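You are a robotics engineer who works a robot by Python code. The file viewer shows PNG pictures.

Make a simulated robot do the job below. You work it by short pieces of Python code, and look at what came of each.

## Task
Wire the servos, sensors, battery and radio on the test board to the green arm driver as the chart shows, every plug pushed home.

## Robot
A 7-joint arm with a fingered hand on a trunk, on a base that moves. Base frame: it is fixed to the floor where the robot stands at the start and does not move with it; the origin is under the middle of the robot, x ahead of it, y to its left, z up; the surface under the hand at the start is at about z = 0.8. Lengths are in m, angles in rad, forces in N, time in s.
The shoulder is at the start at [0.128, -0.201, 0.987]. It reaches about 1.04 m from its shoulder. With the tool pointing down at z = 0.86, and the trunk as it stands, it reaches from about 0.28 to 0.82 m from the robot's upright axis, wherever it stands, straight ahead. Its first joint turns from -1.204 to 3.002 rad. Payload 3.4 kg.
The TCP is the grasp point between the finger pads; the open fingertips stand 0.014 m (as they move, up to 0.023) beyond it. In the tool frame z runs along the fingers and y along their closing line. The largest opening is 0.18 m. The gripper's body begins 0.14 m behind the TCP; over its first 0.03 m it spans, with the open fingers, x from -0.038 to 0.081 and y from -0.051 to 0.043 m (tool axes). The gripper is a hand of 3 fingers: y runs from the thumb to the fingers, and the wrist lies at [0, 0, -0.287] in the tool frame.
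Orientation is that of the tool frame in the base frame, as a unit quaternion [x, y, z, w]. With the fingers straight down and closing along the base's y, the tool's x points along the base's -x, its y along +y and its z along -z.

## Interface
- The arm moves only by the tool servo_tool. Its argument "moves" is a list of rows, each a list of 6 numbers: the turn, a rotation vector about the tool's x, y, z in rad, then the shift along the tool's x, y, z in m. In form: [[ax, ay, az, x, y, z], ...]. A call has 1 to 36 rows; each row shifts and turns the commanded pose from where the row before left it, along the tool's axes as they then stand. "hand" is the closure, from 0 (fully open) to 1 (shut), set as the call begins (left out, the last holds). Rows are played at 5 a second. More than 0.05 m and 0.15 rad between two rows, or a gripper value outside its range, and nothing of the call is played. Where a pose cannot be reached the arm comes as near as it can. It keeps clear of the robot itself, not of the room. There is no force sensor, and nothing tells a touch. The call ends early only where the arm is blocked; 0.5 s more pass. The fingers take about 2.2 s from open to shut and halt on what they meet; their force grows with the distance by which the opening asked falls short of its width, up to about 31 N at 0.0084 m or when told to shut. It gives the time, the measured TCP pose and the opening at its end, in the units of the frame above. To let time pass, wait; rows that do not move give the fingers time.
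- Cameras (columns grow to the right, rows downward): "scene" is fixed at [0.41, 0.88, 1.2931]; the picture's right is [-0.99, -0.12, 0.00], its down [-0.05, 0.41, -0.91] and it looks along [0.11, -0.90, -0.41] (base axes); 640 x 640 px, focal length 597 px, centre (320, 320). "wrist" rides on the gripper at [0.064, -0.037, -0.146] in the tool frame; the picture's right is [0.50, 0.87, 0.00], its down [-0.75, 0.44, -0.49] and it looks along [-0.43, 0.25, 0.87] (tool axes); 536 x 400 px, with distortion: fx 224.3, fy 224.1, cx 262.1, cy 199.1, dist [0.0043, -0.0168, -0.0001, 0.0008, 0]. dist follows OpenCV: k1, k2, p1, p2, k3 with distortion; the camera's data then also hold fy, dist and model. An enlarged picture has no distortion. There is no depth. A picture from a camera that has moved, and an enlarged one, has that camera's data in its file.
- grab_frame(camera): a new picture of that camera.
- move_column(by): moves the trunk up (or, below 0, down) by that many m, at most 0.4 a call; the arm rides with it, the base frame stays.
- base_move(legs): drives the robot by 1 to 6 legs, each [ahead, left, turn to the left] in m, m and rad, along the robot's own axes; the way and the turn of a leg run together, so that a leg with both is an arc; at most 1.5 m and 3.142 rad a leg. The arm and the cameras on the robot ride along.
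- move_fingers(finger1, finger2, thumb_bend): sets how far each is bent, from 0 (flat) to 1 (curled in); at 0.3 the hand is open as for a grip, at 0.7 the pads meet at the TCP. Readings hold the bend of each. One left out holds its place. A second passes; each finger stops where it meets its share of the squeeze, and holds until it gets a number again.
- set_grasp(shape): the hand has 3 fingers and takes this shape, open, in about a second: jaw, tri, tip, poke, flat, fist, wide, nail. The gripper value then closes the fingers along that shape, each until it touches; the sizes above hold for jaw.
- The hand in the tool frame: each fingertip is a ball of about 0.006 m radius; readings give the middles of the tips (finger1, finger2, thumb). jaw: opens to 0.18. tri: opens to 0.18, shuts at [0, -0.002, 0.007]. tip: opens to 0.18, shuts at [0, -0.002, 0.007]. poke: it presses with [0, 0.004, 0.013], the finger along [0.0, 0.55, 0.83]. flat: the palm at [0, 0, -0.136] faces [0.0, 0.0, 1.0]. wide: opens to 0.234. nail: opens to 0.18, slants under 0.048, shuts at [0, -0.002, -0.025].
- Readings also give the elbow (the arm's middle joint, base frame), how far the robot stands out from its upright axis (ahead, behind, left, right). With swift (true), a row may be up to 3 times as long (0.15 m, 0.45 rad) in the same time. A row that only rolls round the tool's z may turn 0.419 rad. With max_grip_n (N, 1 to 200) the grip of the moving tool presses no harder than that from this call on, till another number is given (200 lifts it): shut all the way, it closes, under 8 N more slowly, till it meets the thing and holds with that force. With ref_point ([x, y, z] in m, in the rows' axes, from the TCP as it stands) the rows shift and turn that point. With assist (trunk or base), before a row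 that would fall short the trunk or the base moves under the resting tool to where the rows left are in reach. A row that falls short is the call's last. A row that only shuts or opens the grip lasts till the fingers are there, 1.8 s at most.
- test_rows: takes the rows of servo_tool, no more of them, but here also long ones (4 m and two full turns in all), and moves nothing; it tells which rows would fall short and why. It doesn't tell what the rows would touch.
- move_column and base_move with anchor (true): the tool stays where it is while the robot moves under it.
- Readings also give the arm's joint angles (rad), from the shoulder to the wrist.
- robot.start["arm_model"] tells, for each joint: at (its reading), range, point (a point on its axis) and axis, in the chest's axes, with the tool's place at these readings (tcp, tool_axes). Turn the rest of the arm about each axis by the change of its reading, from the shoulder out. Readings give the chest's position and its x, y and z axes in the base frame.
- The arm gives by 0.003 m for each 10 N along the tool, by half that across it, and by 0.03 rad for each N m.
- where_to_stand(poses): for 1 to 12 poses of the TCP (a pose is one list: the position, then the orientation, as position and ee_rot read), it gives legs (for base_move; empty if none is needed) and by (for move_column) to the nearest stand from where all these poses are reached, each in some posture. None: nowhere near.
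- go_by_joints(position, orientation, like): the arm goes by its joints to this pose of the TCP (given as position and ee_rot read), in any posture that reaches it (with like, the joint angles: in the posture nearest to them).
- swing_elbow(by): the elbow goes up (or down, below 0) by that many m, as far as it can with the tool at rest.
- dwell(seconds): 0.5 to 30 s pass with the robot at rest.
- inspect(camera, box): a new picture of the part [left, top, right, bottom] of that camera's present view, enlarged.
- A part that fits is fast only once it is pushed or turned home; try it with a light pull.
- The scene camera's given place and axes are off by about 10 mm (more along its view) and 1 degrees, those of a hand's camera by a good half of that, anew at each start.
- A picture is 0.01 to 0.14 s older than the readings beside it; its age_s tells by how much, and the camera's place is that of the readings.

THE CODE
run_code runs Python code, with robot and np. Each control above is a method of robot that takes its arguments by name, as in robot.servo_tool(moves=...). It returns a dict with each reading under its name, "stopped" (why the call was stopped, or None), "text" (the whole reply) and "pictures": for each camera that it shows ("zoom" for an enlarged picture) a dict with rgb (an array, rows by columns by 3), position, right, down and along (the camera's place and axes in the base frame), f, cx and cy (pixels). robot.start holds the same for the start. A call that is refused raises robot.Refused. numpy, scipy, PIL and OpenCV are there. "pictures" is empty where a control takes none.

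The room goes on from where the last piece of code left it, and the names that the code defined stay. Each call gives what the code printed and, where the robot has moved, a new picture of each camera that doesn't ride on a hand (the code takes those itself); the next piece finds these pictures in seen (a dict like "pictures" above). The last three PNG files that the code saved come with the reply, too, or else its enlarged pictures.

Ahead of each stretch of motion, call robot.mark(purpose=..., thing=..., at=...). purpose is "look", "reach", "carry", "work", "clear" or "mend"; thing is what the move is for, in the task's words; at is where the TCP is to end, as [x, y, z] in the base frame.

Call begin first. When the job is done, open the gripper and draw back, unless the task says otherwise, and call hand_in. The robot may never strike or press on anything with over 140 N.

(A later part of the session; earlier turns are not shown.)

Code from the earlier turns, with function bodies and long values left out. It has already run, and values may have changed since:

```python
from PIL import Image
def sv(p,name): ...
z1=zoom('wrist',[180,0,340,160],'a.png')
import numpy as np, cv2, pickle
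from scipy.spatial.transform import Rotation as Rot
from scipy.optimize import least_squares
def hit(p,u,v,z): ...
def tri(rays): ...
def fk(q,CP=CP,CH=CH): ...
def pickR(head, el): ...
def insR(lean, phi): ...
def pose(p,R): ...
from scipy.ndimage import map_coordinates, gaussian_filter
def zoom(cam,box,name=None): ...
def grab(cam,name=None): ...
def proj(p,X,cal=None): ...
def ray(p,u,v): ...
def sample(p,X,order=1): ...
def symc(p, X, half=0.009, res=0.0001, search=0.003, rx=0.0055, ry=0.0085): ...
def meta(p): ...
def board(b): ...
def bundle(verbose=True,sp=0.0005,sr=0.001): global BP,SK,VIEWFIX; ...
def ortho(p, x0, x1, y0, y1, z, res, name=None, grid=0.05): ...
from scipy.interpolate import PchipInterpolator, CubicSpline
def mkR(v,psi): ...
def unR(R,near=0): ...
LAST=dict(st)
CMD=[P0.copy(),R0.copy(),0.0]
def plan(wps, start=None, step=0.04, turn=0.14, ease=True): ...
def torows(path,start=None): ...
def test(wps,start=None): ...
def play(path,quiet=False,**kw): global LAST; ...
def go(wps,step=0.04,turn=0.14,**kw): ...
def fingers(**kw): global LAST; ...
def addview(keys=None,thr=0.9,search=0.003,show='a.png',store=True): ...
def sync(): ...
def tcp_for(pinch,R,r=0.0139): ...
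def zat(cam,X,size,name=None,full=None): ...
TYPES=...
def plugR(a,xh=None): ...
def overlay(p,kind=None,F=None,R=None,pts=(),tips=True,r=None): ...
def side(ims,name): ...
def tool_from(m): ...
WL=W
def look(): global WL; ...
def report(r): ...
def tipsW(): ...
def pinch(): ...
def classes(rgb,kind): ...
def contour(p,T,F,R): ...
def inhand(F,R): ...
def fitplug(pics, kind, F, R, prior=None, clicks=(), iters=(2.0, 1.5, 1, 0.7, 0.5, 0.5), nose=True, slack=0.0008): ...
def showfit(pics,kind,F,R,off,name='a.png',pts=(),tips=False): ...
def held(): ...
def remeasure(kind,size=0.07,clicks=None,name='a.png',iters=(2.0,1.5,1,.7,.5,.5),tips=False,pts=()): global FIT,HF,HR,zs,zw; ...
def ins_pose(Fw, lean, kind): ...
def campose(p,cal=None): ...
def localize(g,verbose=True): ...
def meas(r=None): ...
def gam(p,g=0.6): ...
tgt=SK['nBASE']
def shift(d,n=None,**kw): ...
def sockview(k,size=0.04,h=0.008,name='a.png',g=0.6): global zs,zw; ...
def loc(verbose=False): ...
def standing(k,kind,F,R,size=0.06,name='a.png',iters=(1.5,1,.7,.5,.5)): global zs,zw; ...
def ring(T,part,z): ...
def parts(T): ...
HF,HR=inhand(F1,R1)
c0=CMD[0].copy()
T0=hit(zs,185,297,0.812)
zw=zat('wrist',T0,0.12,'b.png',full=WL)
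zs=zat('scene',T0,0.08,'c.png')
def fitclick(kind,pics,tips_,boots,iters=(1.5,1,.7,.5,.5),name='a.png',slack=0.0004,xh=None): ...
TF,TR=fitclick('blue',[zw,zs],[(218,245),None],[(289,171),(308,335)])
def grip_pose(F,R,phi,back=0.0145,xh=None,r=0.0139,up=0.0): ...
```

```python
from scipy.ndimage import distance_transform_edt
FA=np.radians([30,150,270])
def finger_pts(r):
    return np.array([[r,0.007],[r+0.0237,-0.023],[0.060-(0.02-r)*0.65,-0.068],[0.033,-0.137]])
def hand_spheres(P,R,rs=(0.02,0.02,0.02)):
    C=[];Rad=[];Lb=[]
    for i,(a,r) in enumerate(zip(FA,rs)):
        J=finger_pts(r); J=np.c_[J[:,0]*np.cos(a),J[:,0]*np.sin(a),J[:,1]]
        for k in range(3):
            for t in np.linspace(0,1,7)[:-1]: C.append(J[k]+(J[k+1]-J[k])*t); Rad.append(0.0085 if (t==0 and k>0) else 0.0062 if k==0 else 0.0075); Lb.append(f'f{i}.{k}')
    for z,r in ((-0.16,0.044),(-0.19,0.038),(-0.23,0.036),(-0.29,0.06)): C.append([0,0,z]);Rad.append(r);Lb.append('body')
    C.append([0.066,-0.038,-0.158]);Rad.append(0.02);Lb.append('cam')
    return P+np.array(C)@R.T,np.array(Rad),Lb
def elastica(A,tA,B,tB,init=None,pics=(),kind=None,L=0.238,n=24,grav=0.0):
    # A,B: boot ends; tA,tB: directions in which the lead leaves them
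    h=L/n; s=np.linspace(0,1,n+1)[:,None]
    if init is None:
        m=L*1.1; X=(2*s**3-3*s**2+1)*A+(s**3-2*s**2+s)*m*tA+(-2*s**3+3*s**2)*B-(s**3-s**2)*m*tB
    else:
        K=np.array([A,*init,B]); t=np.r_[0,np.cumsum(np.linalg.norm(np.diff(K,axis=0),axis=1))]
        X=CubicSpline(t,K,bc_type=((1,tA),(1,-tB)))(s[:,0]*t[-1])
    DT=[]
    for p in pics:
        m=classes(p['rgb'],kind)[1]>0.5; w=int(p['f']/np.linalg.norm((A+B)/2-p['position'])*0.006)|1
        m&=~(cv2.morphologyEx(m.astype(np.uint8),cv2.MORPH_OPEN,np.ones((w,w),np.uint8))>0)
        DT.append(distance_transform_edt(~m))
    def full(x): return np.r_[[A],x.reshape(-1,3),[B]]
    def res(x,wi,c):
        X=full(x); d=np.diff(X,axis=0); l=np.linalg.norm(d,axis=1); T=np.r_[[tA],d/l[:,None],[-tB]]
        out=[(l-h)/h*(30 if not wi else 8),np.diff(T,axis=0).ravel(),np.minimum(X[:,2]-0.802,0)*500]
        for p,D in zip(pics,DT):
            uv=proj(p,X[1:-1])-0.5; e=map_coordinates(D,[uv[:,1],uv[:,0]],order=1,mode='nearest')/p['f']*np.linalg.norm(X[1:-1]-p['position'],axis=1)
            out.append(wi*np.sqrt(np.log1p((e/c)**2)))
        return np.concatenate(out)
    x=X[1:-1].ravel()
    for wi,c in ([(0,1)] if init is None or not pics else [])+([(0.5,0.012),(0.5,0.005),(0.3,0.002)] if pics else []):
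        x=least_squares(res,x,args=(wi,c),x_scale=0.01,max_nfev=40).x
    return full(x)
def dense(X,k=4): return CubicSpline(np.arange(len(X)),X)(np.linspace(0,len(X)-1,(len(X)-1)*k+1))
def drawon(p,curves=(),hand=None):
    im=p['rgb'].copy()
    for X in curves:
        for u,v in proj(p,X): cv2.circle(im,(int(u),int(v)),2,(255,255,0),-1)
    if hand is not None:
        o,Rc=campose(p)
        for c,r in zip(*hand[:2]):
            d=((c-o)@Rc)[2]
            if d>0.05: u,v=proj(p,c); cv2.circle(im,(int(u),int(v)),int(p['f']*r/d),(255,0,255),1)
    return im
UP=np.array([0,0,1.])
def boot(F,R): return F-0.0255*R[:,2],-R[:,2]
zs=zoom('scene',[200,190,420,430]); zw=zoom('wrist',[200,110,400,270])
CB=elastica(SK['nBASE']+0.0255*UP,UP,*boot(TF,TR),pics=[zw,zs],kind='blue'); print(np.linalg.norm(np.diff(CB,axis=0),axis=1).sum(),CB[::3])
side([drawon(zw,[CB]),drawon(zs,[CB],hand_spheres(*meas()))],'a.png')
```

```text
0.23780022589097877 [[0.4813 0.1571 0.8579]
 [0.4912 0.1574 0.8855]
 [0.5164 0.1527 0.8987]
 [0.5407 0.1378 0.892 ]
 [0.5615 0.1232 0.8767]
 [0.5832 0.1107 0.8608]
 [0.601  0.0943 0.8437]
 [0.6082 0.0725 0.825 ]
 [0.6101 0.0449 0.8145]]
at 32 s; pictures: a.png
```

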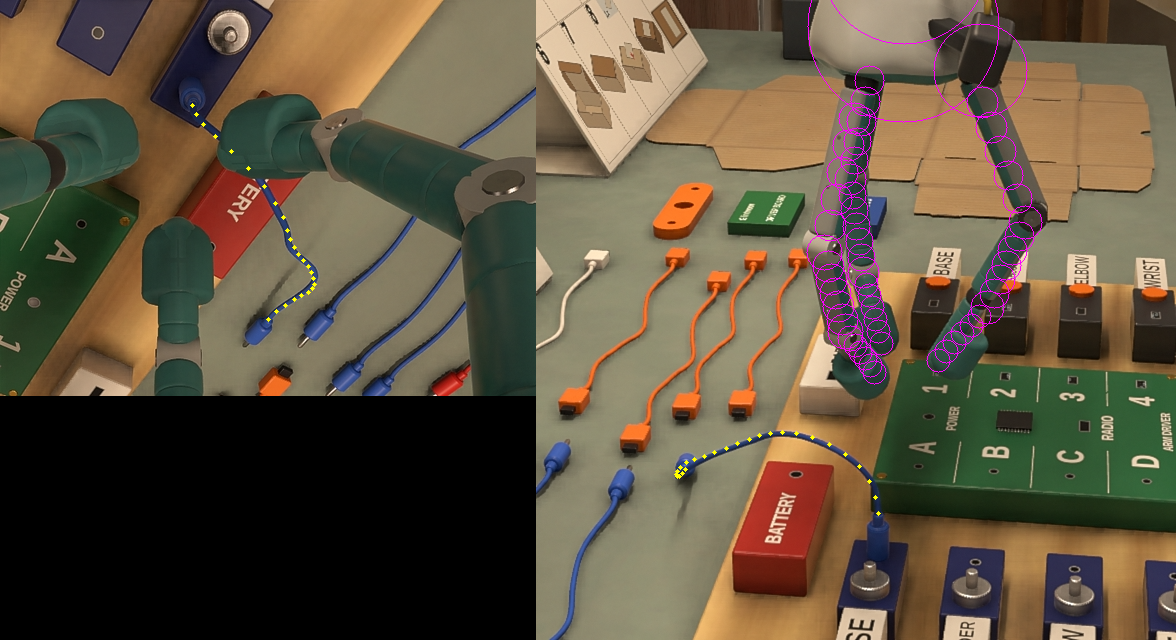

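```python
BOX=[('table',(-0.13,0.8),(-1.5,1.5),0.800),('board',(-0.102,0.172),(-0.29,0.29),0.812),('driver',(-0.094,0.094),(-0.077,0.077),0.8344),('chip',(0.003,0.027),(-0.01,0.01),0.838),
     ('battery',(0.116,0.152),(0.075,0.16),0.8384),('radiobox',(0.116,0.152),(-0.108,-0.036),0.8344)]
for i in range(4):
    x=(1.5-i)*0.052
    BOX+=[('servo',(x-.0125,x+.0125),(-0.205,-0.145),0.8424),('horn',(x-.008,x+.008),(-0.198,-0.182),0.847),('slabel',(x-.01,x+.01),(-0.265,-0.205),0.843),
          ('sensor',(x-.014,x+.014),(0.145,0.205),0.8324),('knob',(x-.01,x+.01),(0.177,0.197),0.84),('shaft',(x-.003,x+.003),(0.184,0.19),0.85),('nlabel',(x-.01,x+.01),(0.205,0.265),0.834)]
def b2w(L): return np.array([BP[0],BP[1],0])+np.asarray(L)@Rot.from_rotvec([0,0,BP[2]]).as_matrix().T
def w2b(X): return (np.asarray(X)-[BP[0],BP[1],0])@Rot.from_rotvec([0,0,BP[2]]).as_matrix()
HOME={'nBASE':'blue'}; LEADS={}
def clearance(C,Rad,Lb,skip=(),leads=None):
    B=w2b(C); out={}
    for nm,(x0,x1),(y0,y1),z in BOX:
        d=np.linalg.norm(np.c_[np.maximum(np.maximum(x0-B[:,0],B[:,0]-x1),0),np.maximum(np.maximum(y0-B[:,1],B[:,1]-y1),0),np.maximum(B[:,2]-z,0)],axis=1)-Rad
        i=d.argmin()
        if d[i]<out.get(nm,(9,))[0]: out[nm]=(d[i],Lb[i])
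    n_=np.array([-0.82,0.06,0.57]); d=(C-[0.822,0.14,0.80])@n_-Rad; d=np.where((C[:,1]<0.16+Rad)&(C[:,1]>-0.30-Rad),d,1); out['chart']=(d.min(),Lb[d.argmin()])
    for k in HOME:
        if k in skip: continue
        Q=C-SK[k]; d=np.hypot(np.maximum(np.hypot(Q[:,0],Q[:,1])-0.007,0),np.maximum(Q[:,2]-0.022,0))-Rad; out['plug '+k]=(d.min(),Lb[d.argmin()])
    for k,X in (LEADS if leads is None else leads).items():
        if k in skip: continue
        D=np.linalg.norm(C[:,None]-dense(X)[None],axis=2).min(1)-Rad-0.0017; out['lead '+k]=(D.min(),Lb[D.argmin()])
    return out
def clr(poses,rs=(0.02,0.02,0.02),lim=0.012,plug=None,**kw):
    best={}
    for j,ps in enumerate(poses):
        C,Rad,Lb=hand_spheres(ps[0],ps[1],rs)
        if plug:
            T=TYPES[plug]; C=np.r_[C,[ps[0]+ps[1]@(HF+HR[:,2]*z) for z in (T['nl']-0.002,-0.005)]]; Rad=np.r_[Rad,T['nt']/2,0.007]; Lb=Lb+['tip','plug']
        for k,(d,l) in clearance(C,Rad,Lb,**kw).items():
            if d<lim and d<best.get(k,(9,))[0]: best[k]=(d,l,j)
    return {k:(round(float(d*1e3),1),l,j) for k,(d,l,j) in best.items()}
def drawboxes(p):
    im=p['rgb'].copy()
    for nm,(x0,x1),(y0,y1),z in BOX[1:]:
        cv2.polylines(im,[np.round(proj(p,b2w([[x0,y0,z],[x1,y0,z],[x1,y1,z],[x0,y1,z]]))).astype(np.int32)],True,(255,255,0),1)
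    return im
side([drawboxes(zoom('scene',[230,270,470,510])),drawboxes(z1)],'a.png')
RK=lambda k: Rot.from_rotvec([0,0,-2*np.pi/3*k]).as_matrix()   # k=1: finger1 takes the thumb's part
LEADS['b1']=CB
for phi in (30,35,40,45,50):
    p,R=grip_pose(TF,TR,phi); R=R@RK(1)
    print(phi,round(np.degrees(unR(R,2)[1])),clr([(p+[0,0,h],R) for h in (0,0.01,0.02,0.04)]),test([(p+[0,0,0.06],R,130),(p,R)]))
```

```text
30 129 {'table': (2.5, 'f1.0', 0), 'board': (2.4, 'f1.0', 0), 'battery': (-1.4, 'f1.1', 0), 'lead b1': (6.7, 'f1.2', 0)} (7, 'every row is in reach')
35 129 {'table': (2.7, 'f1.0', 0), 'board': (4.0, 'f1.0', 0), 'battery': (0.6, 'f1.1', 0), 'lead b1': (11.6, 'f2.0', 1)} (7, 'every row is in reach')
40 129 {'table': (3.0, 'f1.0', 0), 'board': (5.6, 'f1.0', 0), 'battery': (3.7, 'f1.1', 0), 'lead b1': (11.6, 'f2.0', 1)} (7, 'every row is in reach')
45 129 {'table': (3.2, 'f1.0', 0), 'board': (6.6, 'f1.0', 0), 'battery': (7.3, 'f1.1', 0), 'lead b1': (11.6, 'f2.0', 1)} (7, 'every row is in reach')
50 129 {'table': (3.4, 'f1.0', 0), 'board': (7.6, 'f1.0', 0), 'battery': (10.7, 'f1.1', 0), 'lead b1': (11.6, 'f2.0', 0)} (7, 'every row is in reach')
at 32 s; pictures: scene, a.png
```

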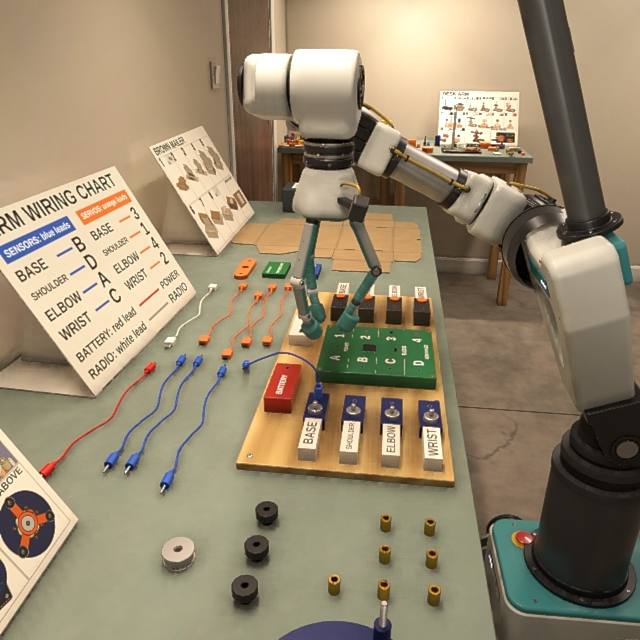

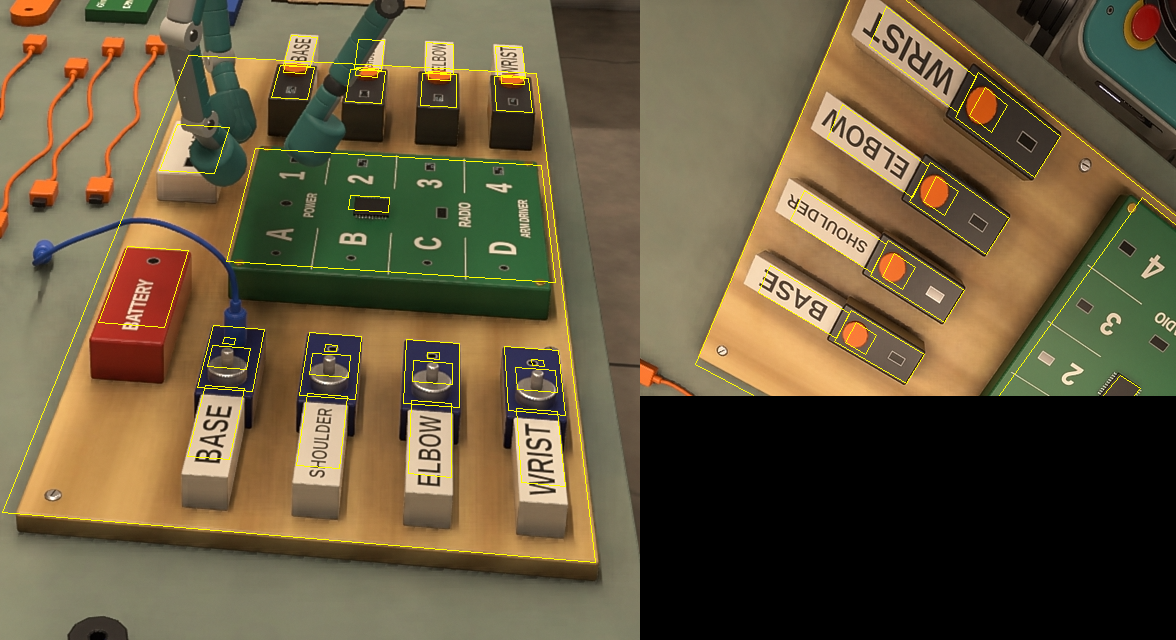

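```python
for i,b in enumerate(BOX):
    nm,xr,yr,z=b
    if nm=='board': xr=(-0.102,0.167)
    if nm=='battery': yr=(0.075,0.171)
    if nm=='knob': yr=(0.18,0.2)
    if nm=='shaft': yr=(0.187,0.193); z=0.848
    if nm=='nlabel': yr=(0.205,0.274)
    BOX[i]=(nm,xr,yr,z)
K=1
pG,RG_=grip_pose(TF,TR,40); RG_=RG_@RK(K)
sync()
mid=(CMD[0]+pG)/2; mid[2]=0.945
v0,p0=unR(CMD[1],CMD[2]); v1,p1=unR(RG_,np.radians(130))
wps=[(mid,mkR((v0+v1)/2,(p0+p1)/2),np.degrees(p0+p1)/2),(pG+[0,-0.005,0.06],RG_,130),(pG+[0,0,0.022],RG_)]
path=plan(wps); print(len(path),clr(path,lim=0.02),test(wps))
robot.mark(purpose='reach',thing='blue lead, second plug',at=pG.tolist())
play(path)
def relook(kind,F,R,size=0.08,name='a.png',iters=(2.5,2,1.5,1,.7,.5),scene=True):
    global zw,zs
    c=F-0.005*R[:,2]; zw=zat('wrist',c,size,full=WL); zs=zat('scene',c,size); F0,R0_=F,R
    F,R,off,n=fitplug([zw,zs] if scene else [zw],kind,F,R,iters=iters,slack=0.0005)
    a=R[:,2]; print('F',F,'moved',np.round((F-F0)*1e3,1),'head',round(np.degrees(np.arctan2(a[1],a[0])),1),'pitch down',round(np.degrees(-np.arcsin(a[2])),1),'x',R[:,0],'off',np.round(off*1e3,1),n)
    showfit([zw,zs],kind,F,R,off,name,tips=True); return F,R
tgt=SK['B']; loc()
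TF2,TR2=relook('blue',TF,TR)
```

```text
21 {'battery': (17.0, 'f1.1', 20), 'lead b1': (17.3, 'f2.0', 20)} (7, 'every row is in reach')
t 36.5 stop None p [0.6112 0.0312 0.844 ] err mm [-1.1 -1.   1.8] (read [-0.  -1.3  1. ] ) mrad [-2.4  3.5 -1.8] q [ 2.55 -0.08 -2.12  1.27 -1.1   1.7   0.39]
   bend [0.64, 0.64, 0.63] tips [[17.2, 9.5, 7.2], [-17.4, 10.1, 6.9], [0.0, -21.4, 6.8]]
  n 8 true err mm [-0.7 -1.4  1.9] front above [190.3 -43.2  -5.4]
F [0.6142 0.0208 0.8051] moved [ 0.1 -0.5 -0.6] head -82.0 pitch down 20.0 x [ 0.9899  0.1418 -0.0071] off [-0.2 -0.2  0.3] [63, 48]
at 37 s; pictures: scene, a.png
```

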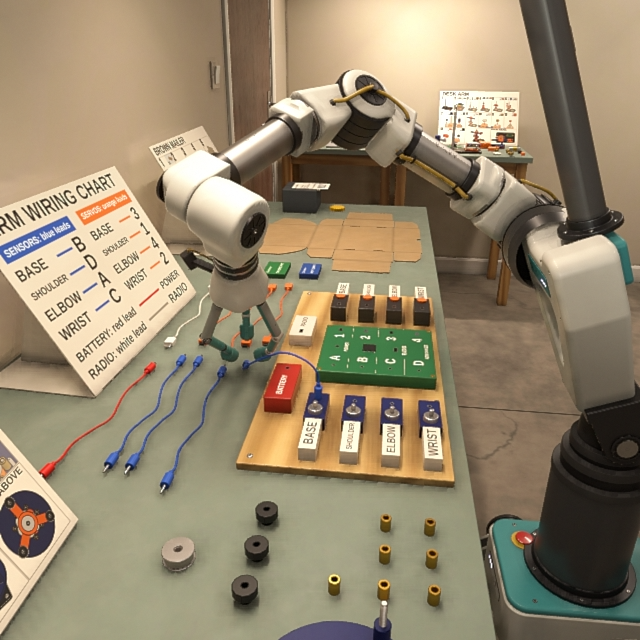

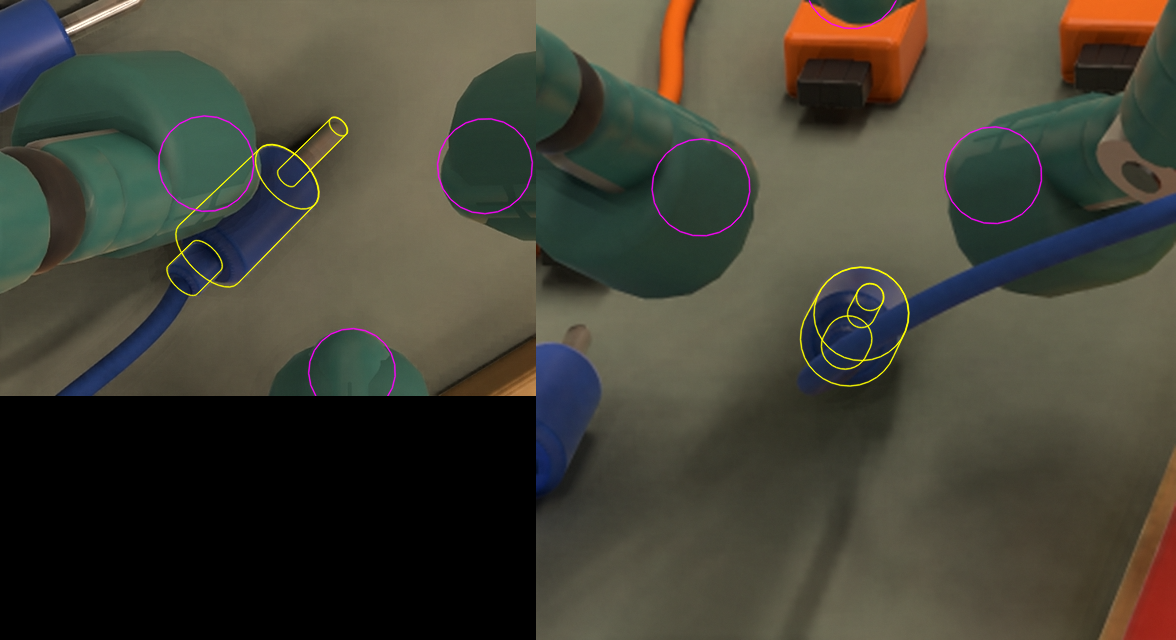

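```python
TF,TR=TF2+[0,0,0.0003],TR2
pG,RG_=grip_pose(TF,TR,40,back=0.014); RG_=RG_@RK(K)
sync(); go([(pG,RG_)],step=0.01)
loc()
def close(h,**kw):
    return play([(CMD[0],CMD[1],CMD[2])]*2,hand=h,**kw)
close(0.955); loc()
def sidetips():
    t=np.array(LAST['fingertips']); return t[[0,1]] if K==0 else t[[1,2]]
def inhand(F,R):
    P,Rt=meas(); Ft=Rt.T@(F-P); Rl=Rt.T@R; V=RK(K); a=V@Rl[:,2]; d=sidetips().mean(0)-Ft
    x=np.cross(a,[0,-1.,0]) ; x=np.cross([0,0,1.],a); x/=np.linalg.norm(x); u=np.cross(x,a); dv=V@d
    print('phi',round(np.degrees(np.arctan2(-a[1],a[2])),1),'skew',round(np.degrees(np.arcsin(a[0])),1),'pinch side/up/back',np.round(np.array([dv@x,dv@u,-dv@a])*1e3,1),'x axis',np.round(V@Rl[:,0],2))
    return Ft,Rl
TF3,TR3=relook('blue',TF,TR); HF,HR=inhand(TF3,TR3)
```

```text
t 37.8 stop None p [0.6146 0.0319 0.8194] err mm [ 1.9  0.5 -0.3] (read [2.7 0.8 0.4] ) mrad [7.4 1.2 1. ] q [ 2.51 -0.09 -2.14  1.27 -1.12  1.68  0.43]
   bend [0.64, 0.64, 0.63] tips [[17.2, 9.5, 7.2], [-17.4, 10.1, 6.9], [0.0, -21.4, 6.8]]
  n 8 true err mm [ 1.2  0.1 -0.5] front above [192.4 -42.5 -30.3]
t 38.9 stop None p [0.6131 0.0308 0.8213] err mm [ 0.4 -0.6  1.5] (read [1.7 0.6 1.1] ) mrad [ 2.5 -1.   0.6] q [ 2.51 -0.09 -2.14  1.27 -1.12  1.68  0.43]
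   bend [0.7, 0.68, 0.67] tips [[6.0, 3.2, 3.0], [-7.5, 8.2, 5.6], [0.2, -7.9, 5.0]]
  n 8 true err mm [ 0.8 -0.1  1. ] front above [192.  -42.7 -28.8]
F [0.6135 0.0203 0.8072] moved [-0.6 -0.5  1.8] head -76.4 pitch down 29.0 x [0.9761 0.2136 0.0395] off [ 0.1  0.  -0. ] [8, 13]
phi 31.0 skew -4.8 pinch side/up/back [-0.5  1.2 13.1] x axis [-1.    0.05 -0.07]
at 39 s; pictures: scene, a.png
```

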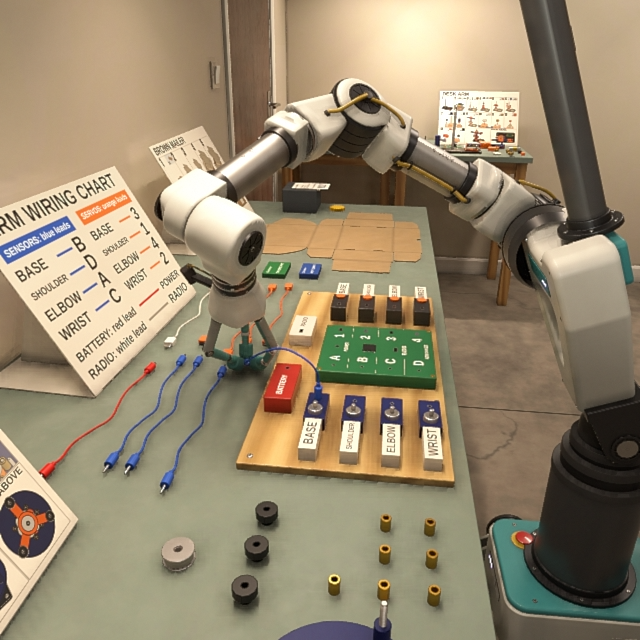

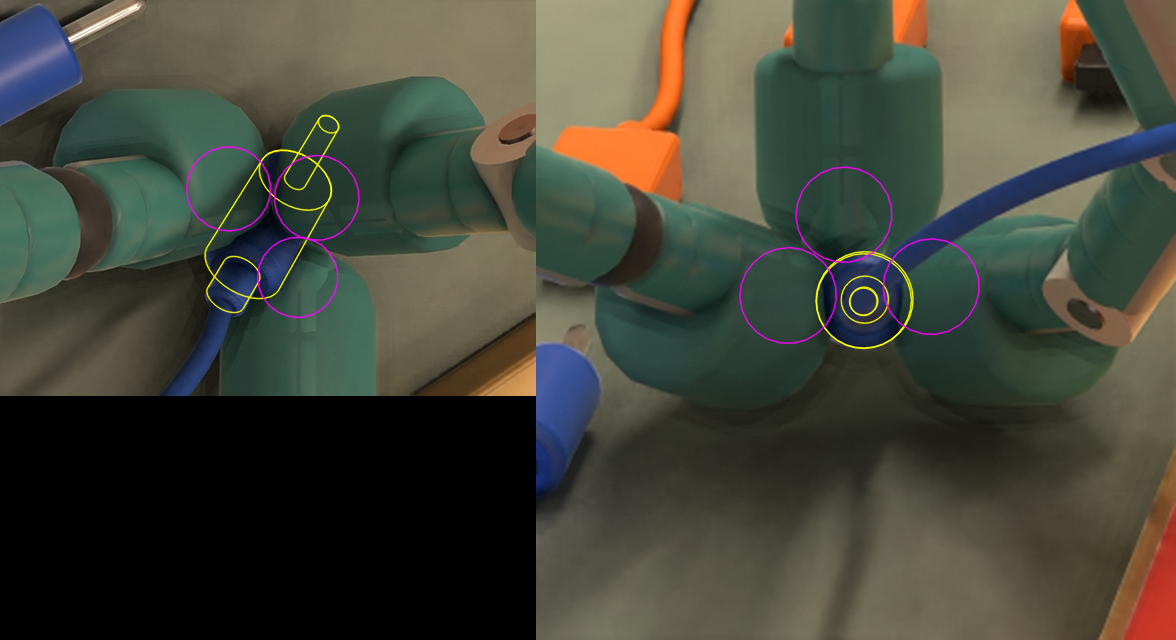

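```python
print(LAST['finger_gap'])
robot.mark(purpose='carry',thing='blue lead, second plug',at=(SK['B']+[0,0,0.03]).tolist())
go([(CMD[0]+[-0.003,0.002,0.03],CMD[1])],step=0.015)
loc()
F,R=held(); TF3,TR3=relook('blue',F,R); inhand(TF3,TR3);
```

```text
0.0141
t 40.3 stop None p [0.6113 0.0334 0.8479] err mm [ 1.6  0.1 -1.8] (read [ 1.8 -0.2 -1.2] ) mrad [6.7 0.5 1.5] q [ 2.55 -0.08 -2.11  1.26 -1.1   1.72  0.41]
   bend [0.68, 0.68, 0.68] tips [[8.9, 4.3, 7.8], [-8.9, 5.2, 6.6], [0.4, -10.7, 6.6]]
  n 9 true err mm [ 1.6  0.1 -1.8] front above [188.3 -40.    0. ]
F [0.6113 0.0225 0.8344] moved [0. 0. 0.] head -76.4 pitch down 29.2 x [0.9762 0.2133 0.0386] off [0. 0. 0.] []
phi 31.0 skew -4.8 pinch side/up/back [-3.  -0.9 12.8] x axis [-1.    0.05 -0.07]
at 41 s; pictures: scene, a.png
```

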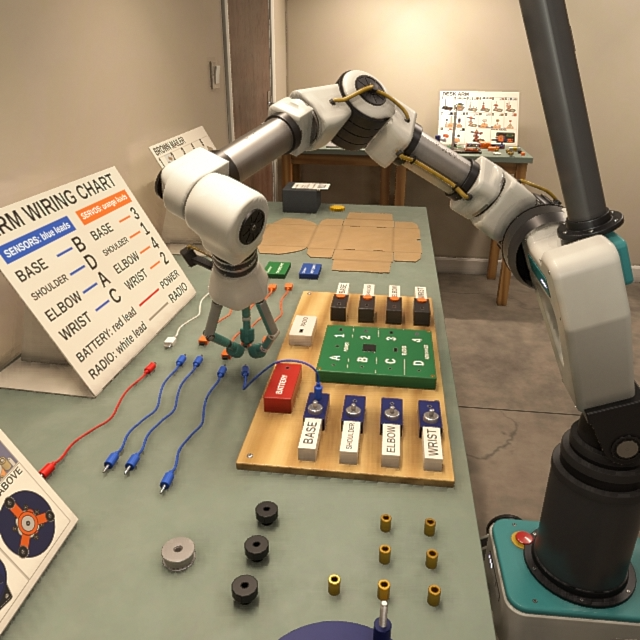

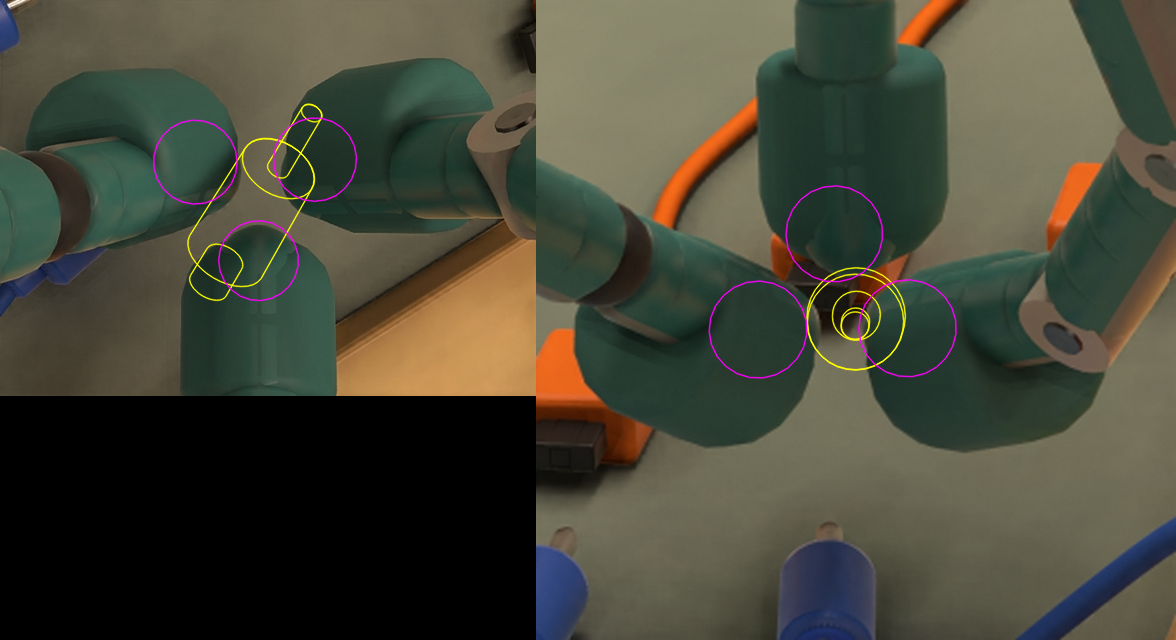

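```python
T0=np.array([0.609,0.05,0.807])
zw=zat('wrist',T0,0.12,full=WL); zs=zat('scene',T0,0.08)
side([zw['rgb'],zs['rgb']],'a.png')
```

```text
at 41 s; pictures: a.png
```

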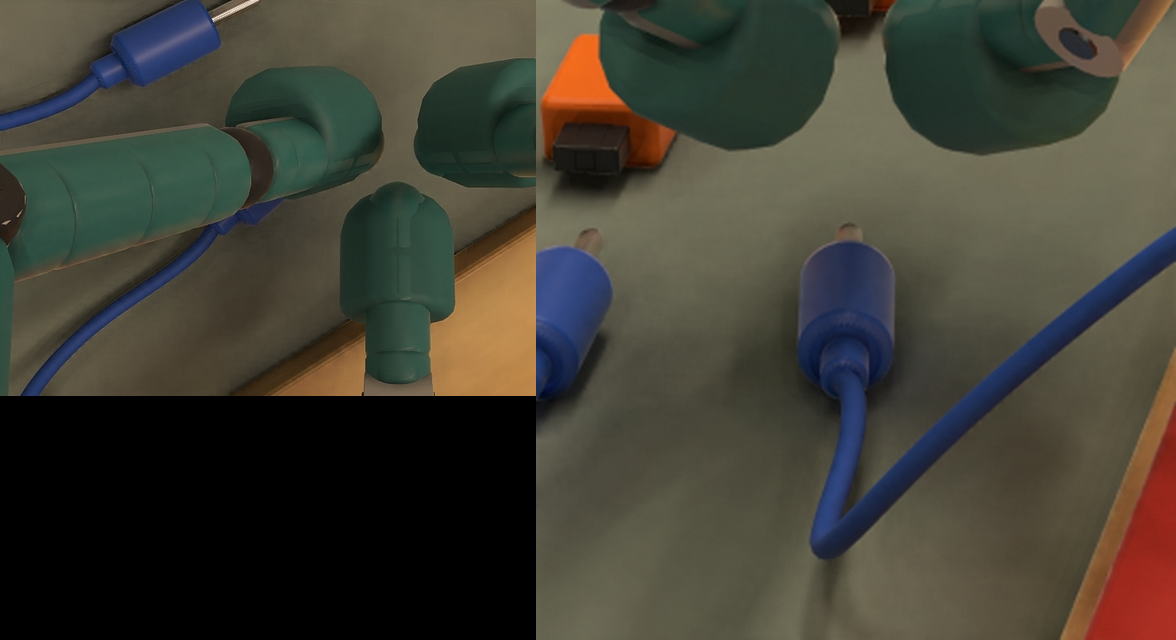

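```python
def fitflat(kind,p,tip,bootuv,z=None,pics=None,name='a.png',iters=(1.5,1,.7,.5,.5)):
    T=TYPES[kind]; z=z or ZT+T['t']/2; A=hit(p,*tip,z); B=hit(p,*bootuv,z); a=(A-B)/np.linalg.norm(A-B); F=B+a*0.0255
    return flatfit(kind,pics or [p],F,plugR(a),z,name,iters)
def flatfit(kind,pics,F,R,z=None,name='a.png',iters=(2.5,2,1.5,1,.7,.5,.5)):
    T=TYPES[kind]; z=z or ZT+T['t']/2
    F,R,off,n=fitplug(pics,kind,F,R,prior=lambda F,R:np.array([(F[2]-z)/0.0001,R[2,2]/0.005,R[2,0]/0.005]),iters=iters,slack=0.0005)
    print('F',F,'head',round(np.degrees(np.arctan2(R[1,2],R[0,2])),1),'off',np.round(off*1e3,1),n)
    if name: showfit(pics,kind,F,R,off,name)
    return F,R
ZT=0.8003
TF,TR=fitflat('blue',zs,(313,230),(308,380),pics=[zw,zs])
zs_=zoom('scene',[200,190,420,430]); zw_=grab('wrist')
LEADS['b1']=elastica(SK['nBASE']+0.0255*UP,UP,*boot(TF,TR),pics=[zw_,zs_],kind='blue')
side([drawon(zw_,[LEADS['b1']]),drawon(zs_,[LEADS['b1']])],'b.png')
sync()
for phi in (40,45,50,55):
    p,R=grip_pose(TF,TR,phi,up=0.0005); R=R@RK(1)
    print(phi,clr([(p+[0,0,h],R) for h in (0,0.01,0.02,0.04)],rs=(.0175,)*3),test([(p+[0,0,0.02],R,130),(p,R)]))
```

```text
F [0.6131 0.0386 0.8063] head -78.4 off [-0.2 -0.  -0.2] [15, 63]
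40 {'table': (-0.8, 'f1.0', 0), 'board': (-4.8, 'f1.1', 0), 'battery': (-8.5, 'f1.2', 0), 'lead b1': (-7.3, 'f1.2', 0)} (2, 'every row is in reach')
45 {'table': (-0.6, 'f1.0', 0), 'board': (-2.0, 'f1.1', 0), 'battery': (-7.2, 'f1.1', 0), 'lead b1': (3.1, 'f1.2', 0)} (1, 'every row is in reach')
50 {'table': (-0.5, 'f1.0', 0), 'board': (0.6, 'f1.1', 0), 'battery': (-5.3, 'f1.1', 0), 'lead b1': (10.1, 'f1.0', 0)} (1, 'every row is in reach')
55 {'table': (-0.4, 'f1.0', 0), 'board': (3.2, 'f1.1', 0), 'battery': (-2.1, 'f1.1', 0), 'lead b1': (10.0, 'f1.0', 0)} (1, 'every row is in reach')
at 41 s; pictures: scene, a.png, b.png
```

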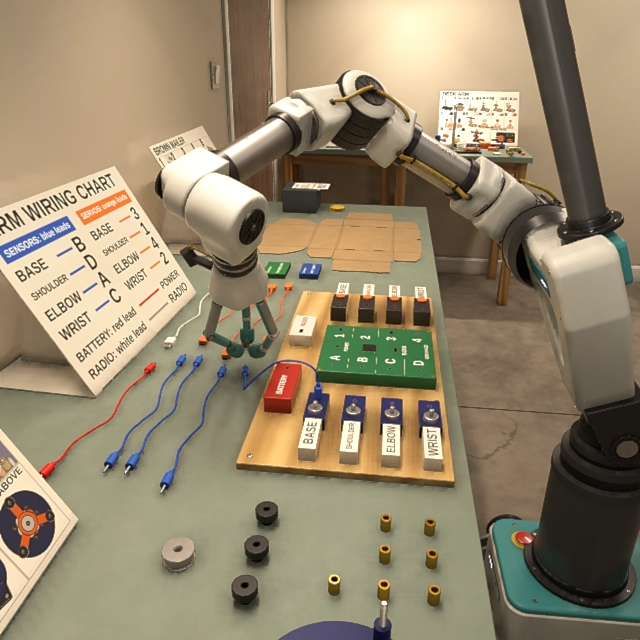

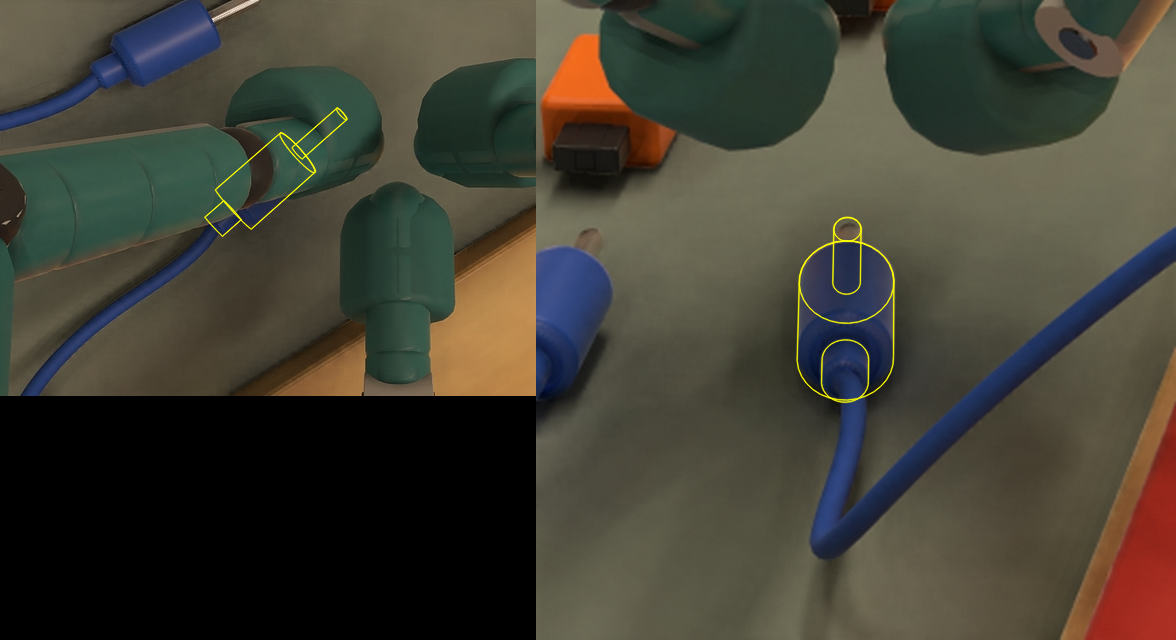

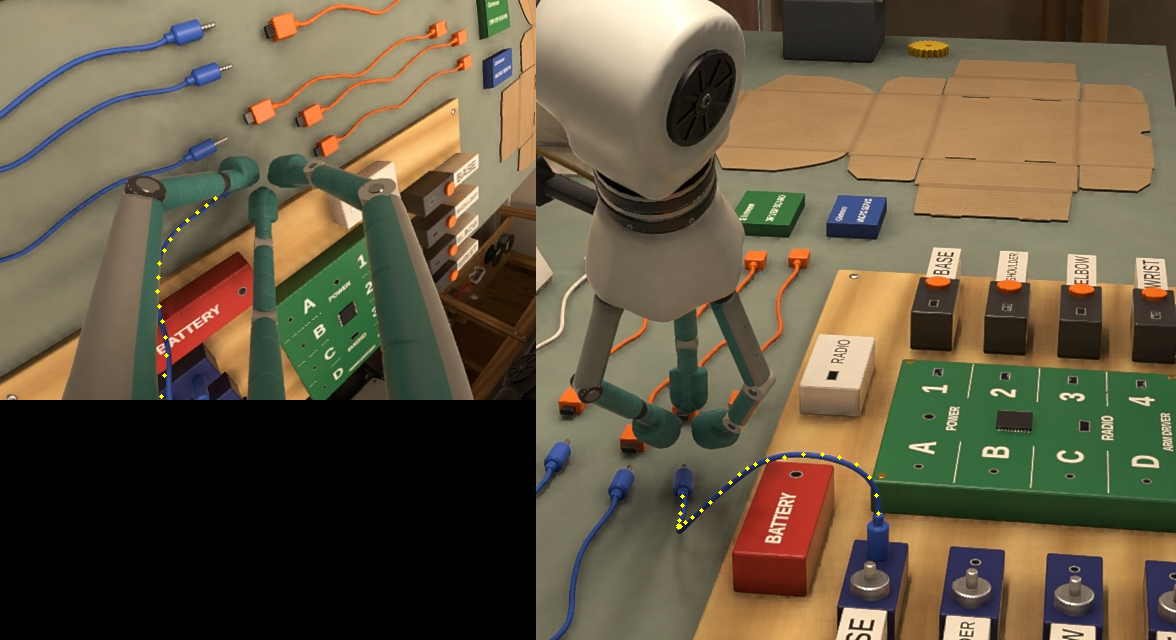

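```python
LY={}
init={'b2n':('blue',0.651,0.329,90),'b2f':('blue',0.652,0.035,-90),'b3n':('blue',0.707,0.299,90),'b3f':('blue',0.700,0.004,-90),'b4n':('blue',0.735,0.299,90),'b4f':('blue',0.729,0.004,-90)}
ims=[]
for k,(kind,x,y,h) in init.items():
    F=np.array([x,y,0.8063]); z=zat('scene',F-[0,0.005*np.sign(h),0],0.06); R=plugR([0,np.sign(h),0])
    F,R=flatfit(kind,[z],F,R,name=None,iters=(3,3,2.5,2,1.5,1,.7,.5)); LY[k]=(kind,F,R); ims.append(cv2.resize(overlay(z,kind,F,R,tips=False),(320,320),interpolation=cv2.INTER_AREA))
Image.fromarray(np.concatenate([np.concatenate(ims[:3],1),np.concatenate(ims[3:],1)],0)).save('a.png')
_clearance=clearance
def clearance(C,Rad,Lb,skip=(),leads=None):
    out=_clearance(C,Rad,Lb,skip,leads)
    for k,(kind,F,R) in LY.items():
        if k in skip: continue
        Q=np.array([F-R[:,2]*t for t in (0.004,0.01,0.016)]); D=np.linalg.norm(C[:,None]-Q[None],axis=2).min(1)-Rad-TYPES[kind]['w']/2; out[k]=(D.min(),Lb[D.argmin()])
    return out
def yawed(F,R,dy,back=0.0145):
    Q=Rot.from_rotvec([0,0,np.radians(dy)]).as_matrix(); R2=Q@R; return F-back*R[:,2]+back*R2[:,2],R2
for dy in (-10,-15,-20):
  for phi in (45,50):
    p,R=grip_pose(*yawed(TF,TR,dy),phi,up=0.001); R=R@RK(1)
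    print(dy,phi,clr([(p+[0,0,h],R) for h in (0,0.01,0.02,0.04)],rs=(.0185,)*3,lim=0.008),test([(p+[0,0,0.02],R,130),(p,R)]))
```

```text
F [0.6489 0.3299 0.8063] head 90.2 off [-0.   0.  -0.2] [124]
F [0.6481 0.0437 0.8063] head -89.7 off [-0.   0.1 -0.3] [92]
F [0.704  0.3004 0.8063] head 88.9 off [-0.   0.  -0.2] [125]
F [0.696  0.0142 0.8063] head -91.0 off [-0.   0.1 -0.4] [89]
F [0.7315 0.3003 0.8063] head 89.2 off [-0.   0.  -0.2] [128]
F [0.725  0.0138 0.8063] head -90.6 off [-0.   0.1 -0.4] [92]
-10 45 {'table': (-0.5, 'f1.0', 0), 'board': (-0.7, 'f1.1', 0), 'battery': (-1.8, 'f1.2', 0), 'lead b1': (-2.0, 'f1.2', 0), 'b2f': (4.4, 'f2.0', 0)} (1, 'every row is in reach')
-10 50 {'table': (-0.4, 'f1.0', 0), 'board': (1.7, 'f1.1', 0), 'battery': (1.1, 'f1.1', 0), 'lead b1': (5.6, 'f1.2', 0), 'b2f': (4.5, 'f2.0', 0)} (1, 'every row is in reach')
-15 45 {'table': (-0.5, 'f1.0', 0), 'board': (1.0, 'f1.1', 0), 'battery': (2.1, 'f1.2', 0), 'lead b1': (-1.7, 'f1.2', 0), 'b2f': (2.3, 'f2.0', 0)} (2, 'every row is in reach')
-15 50 {'table': (-0.4, 'f1.0', 0), 'board': (3.0, 'f1.1', 0), 'battery': (5.4, 'f1.1', 0), 'lead b1': (3.7, 'f1.2', 0), 'b2f': (2.7, 'f2.0', 0)} (1, 'every row is in reach')
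-20 45 {'table': (-0.5, 'f1.0', 0), 'board': (3.4, 'f1.1', 0), 'battery': (7.7, 'f1.2', 0), 'lead b1': (-3.9, 'f1.2', 0), 'b2f': (0.2, 'f2.0', 0)} (2, 'every row is in reach')
-20 50 {'table': (-0.4, 'f1.0', 0), 'board': (4.9, 'f1.1', 0), 'lead b1': (2.2, 'f1.2', 0), 'b2f': (0.8, 'f2.0', 0)} (2, 'every row is in reach')
at 41 s; pictures: scene, a.png
```

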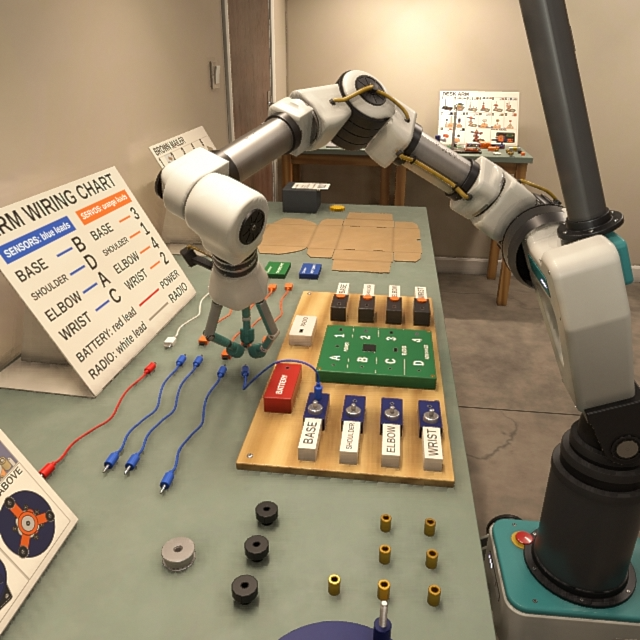

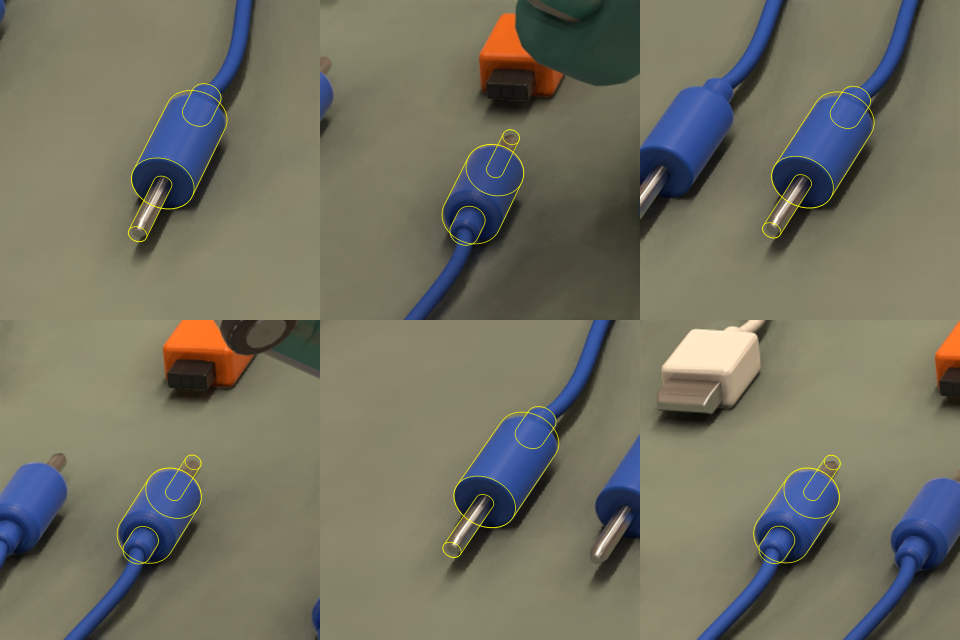

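```python
pG,RG_=grip_pose(*yawed(TF,TR,-16),48,back=0.0145,up=0.0); RG_=RG_@RK(1)
robot.mark(purpose='mend',thing='blue lead, second plug',at=pG.tolist())
sync()
go([(pG+[0,0,0.016],RG_)],hand=0.845,step=0.02)
loc(); TF2,TR2=relook('blue',TF,TR)
```

```text
t 42.0 stop None p [0.609  0.0536 0.8332] err mm [-1.1  1.3  1. ] (read [1.1 0.6 1.7] ) mrad [-1.5  2.   1.2] q [ 2.44 -0.32 -2.24  0.93 -1.06  1.94  0.48]
   bend [0.64, 0.64, 0.64] tips [[16.7, 10.4, 8.5], [-16.8, 9.5, 6.9], [0.4, -20.1, 6.8]]
  n 10 true err mm [-0.9 -0.1  0.9] front above [183.8 -23.5 -12.2]
F [0.6127 0.0382 0.8052] moved [-0.4 -0.4 -1.1] head -79.1 pitch down 2.9 x [ 0.982   0.1888 -0.0009] off [ 0.1 -0.2  0.3] [72, 57]
at 42 s; pictures: scene, a.png
```

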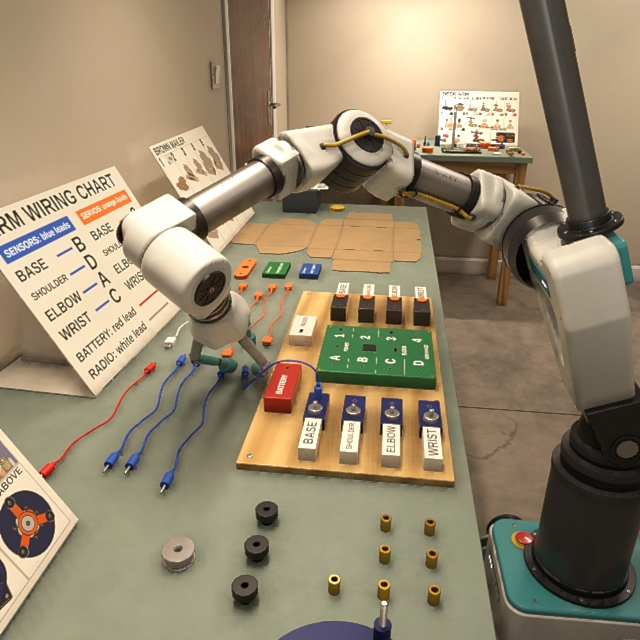

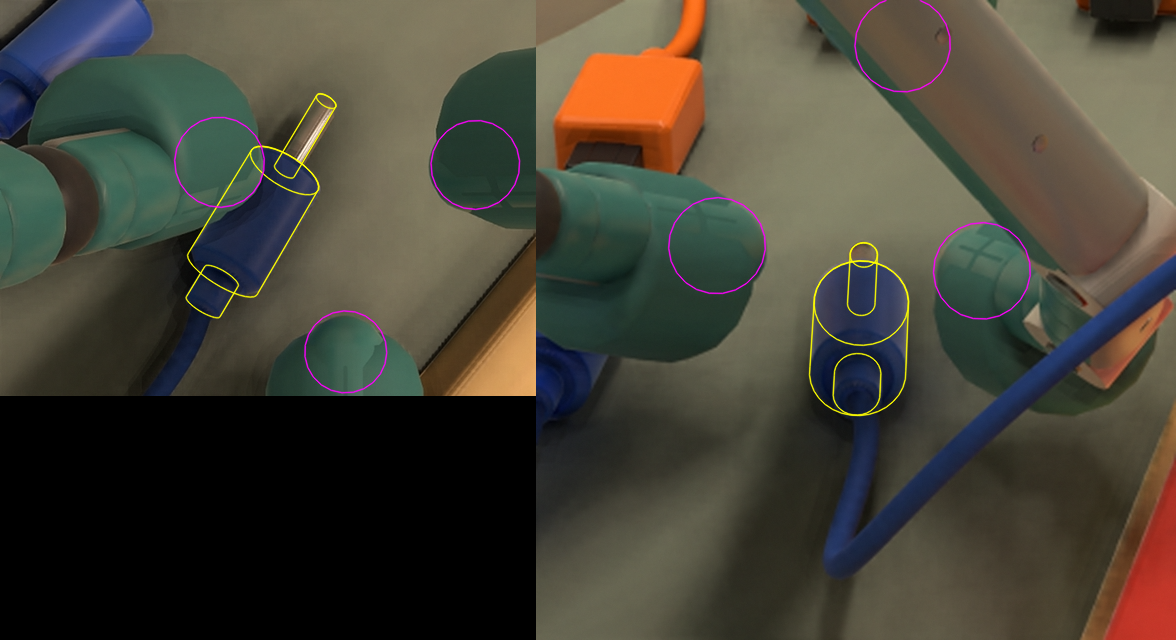

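```python
TF=np.array([0.6128,0.0383,0.8060])
pG,RG_=grip_pose(*yawed(TF,TR,-16),48,back=0.0145,up=0.0); RG_=RG_@RK(1)
sync(); go([(pG+[-0.0008,0,0],RG_)],step=0.008); loc()
def pinchf(b=0.70): return fingers(**(dict(finger1=b,finger2=b) if K==0 else dict(thumb_bend=b,finger2=b)))
def topf(b): return fingers(**(dict(thumb_bend=b) if K==0 else dict(finger1=b)))
pinchf(); loc(); print(LAST['finger_gap'])
TF3,TR3=relook('blue',*yawed(TF,TR,-8)); HF,HR=inhand(TF3,TR3)
```

```text
t 43.2 stop None p [0.6109 0.0539 0.8193] err mm [1.9 1.9 3.4] (read [1.4 0.8 3.5] ) mrad [ -4.6 -10.2  -7.3] q [ 2.41 -0.32 -2.25  0.93 -1.07  1.92  0.5 ]
   bend [0.64, 0.64, 0.64] tips [[16.7, 10.4, 8.5], [-16.9, 9.7, 6.8], [0.0, -19.6, 7.1]]
  n 6 true err mm [1.2 0.1 3.3] front above [184.6 -23.7 -26.1]
t 44.8 stop None p [0.6098 0.0536 0.8186] err mm [0.7 1.6 2.7] (read [0.5 1.9 4.4] ) mrad [-5.  -9.9 -5.7] q [ 2.41 -0.32 -2.25  0.93 -1.07  1.92  0.5 ]
   bend [0.64, 0.67, 0.7] tips [[16.7, 10.4, 8.5], [-11.5, 7.1, 9.7], [0.3, -11.6, 10.4]]
  n 7 true err mm [0.6 1.3 3.2] front above [184.1 -22.6 -26.2]
0.0129
F [0.6104 0.0363 0.8055] moved [-0.4 -1.7 -0.5] head -83.8 pitch down 2.2 x [ 0.9942  0.1072 -0.    ] off [-0.  -0.1  0.2] [52, 16]
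phi 45.5 skew -10.8 pinch side/up/back [ 0.4  1.6 14.8] x axis [-0.98  0.15 -0.12]
at 45 s; pictures: scene, a.png
```

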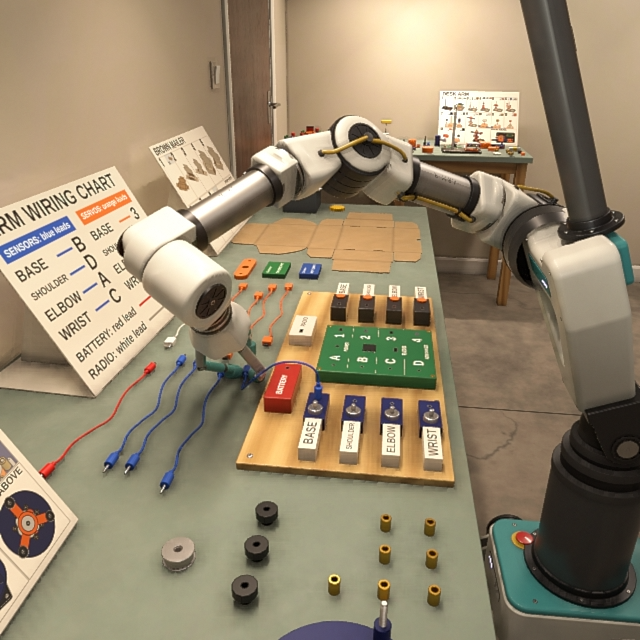

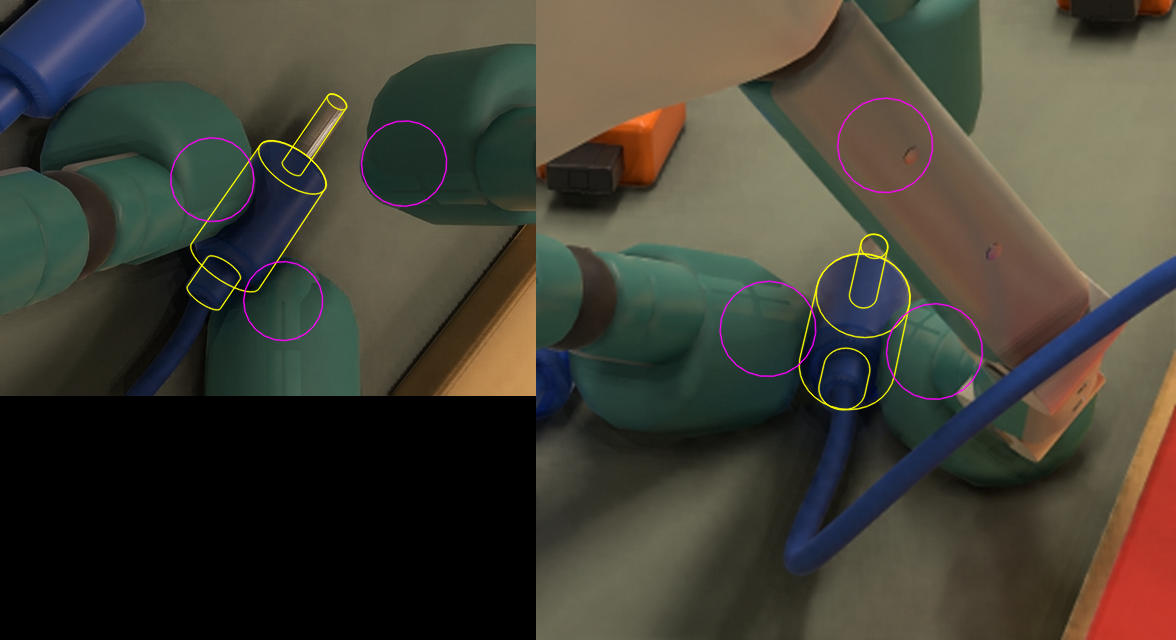

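```python
robot.mark(purpose='carry',thing='blue lead, second plug',at=(SK['B']+[0,0,0.03]).tolist())
sync()
go([(CMD[0]+[0.0,-0.003,0.04],CMD[1])],step=0.02)
loc()
F,R=held(); TF3,TR3=relook('blue',F,R); HF,HR=inhand(TF3,TR3)
```

```text
t 47.1 stop None p [0.6087 0.0491 0.8557] err mm [-1.  -1.1 -3.5] (read [ 0.8 -0.7 -2.6] ) mrad [ 1.6  2.1 -3.1] q [ 2.47 -0.3  -2.22  0.93 -1.06  1.97  0.47]
   bend [0.64, 0.67, 0.7] tips [[16.7, 10.4, 8.5], [-10.7, 4.6, 8.9], [0.5, -13.5, 11.3]]
  n 7 true err mm [-0.3 -2.1 -3.6] front above [187.1 -31.2   7.4]
F [0.6109 0.0318 0.8393] moved [ 0.8  0.5 -2.5] head -86.9 pitch down 7.1 x [ 0.9984  0.0556 -0.0072] off [ 0.2 -0.1  0.2] [51, 26]
phi 40.7 skew -7.7 pinch side/up/back [-0.2  2.5 14.8] x axis [-0.99  0.11 -0.08]
at 47 s; pictures: scene, a.png
```

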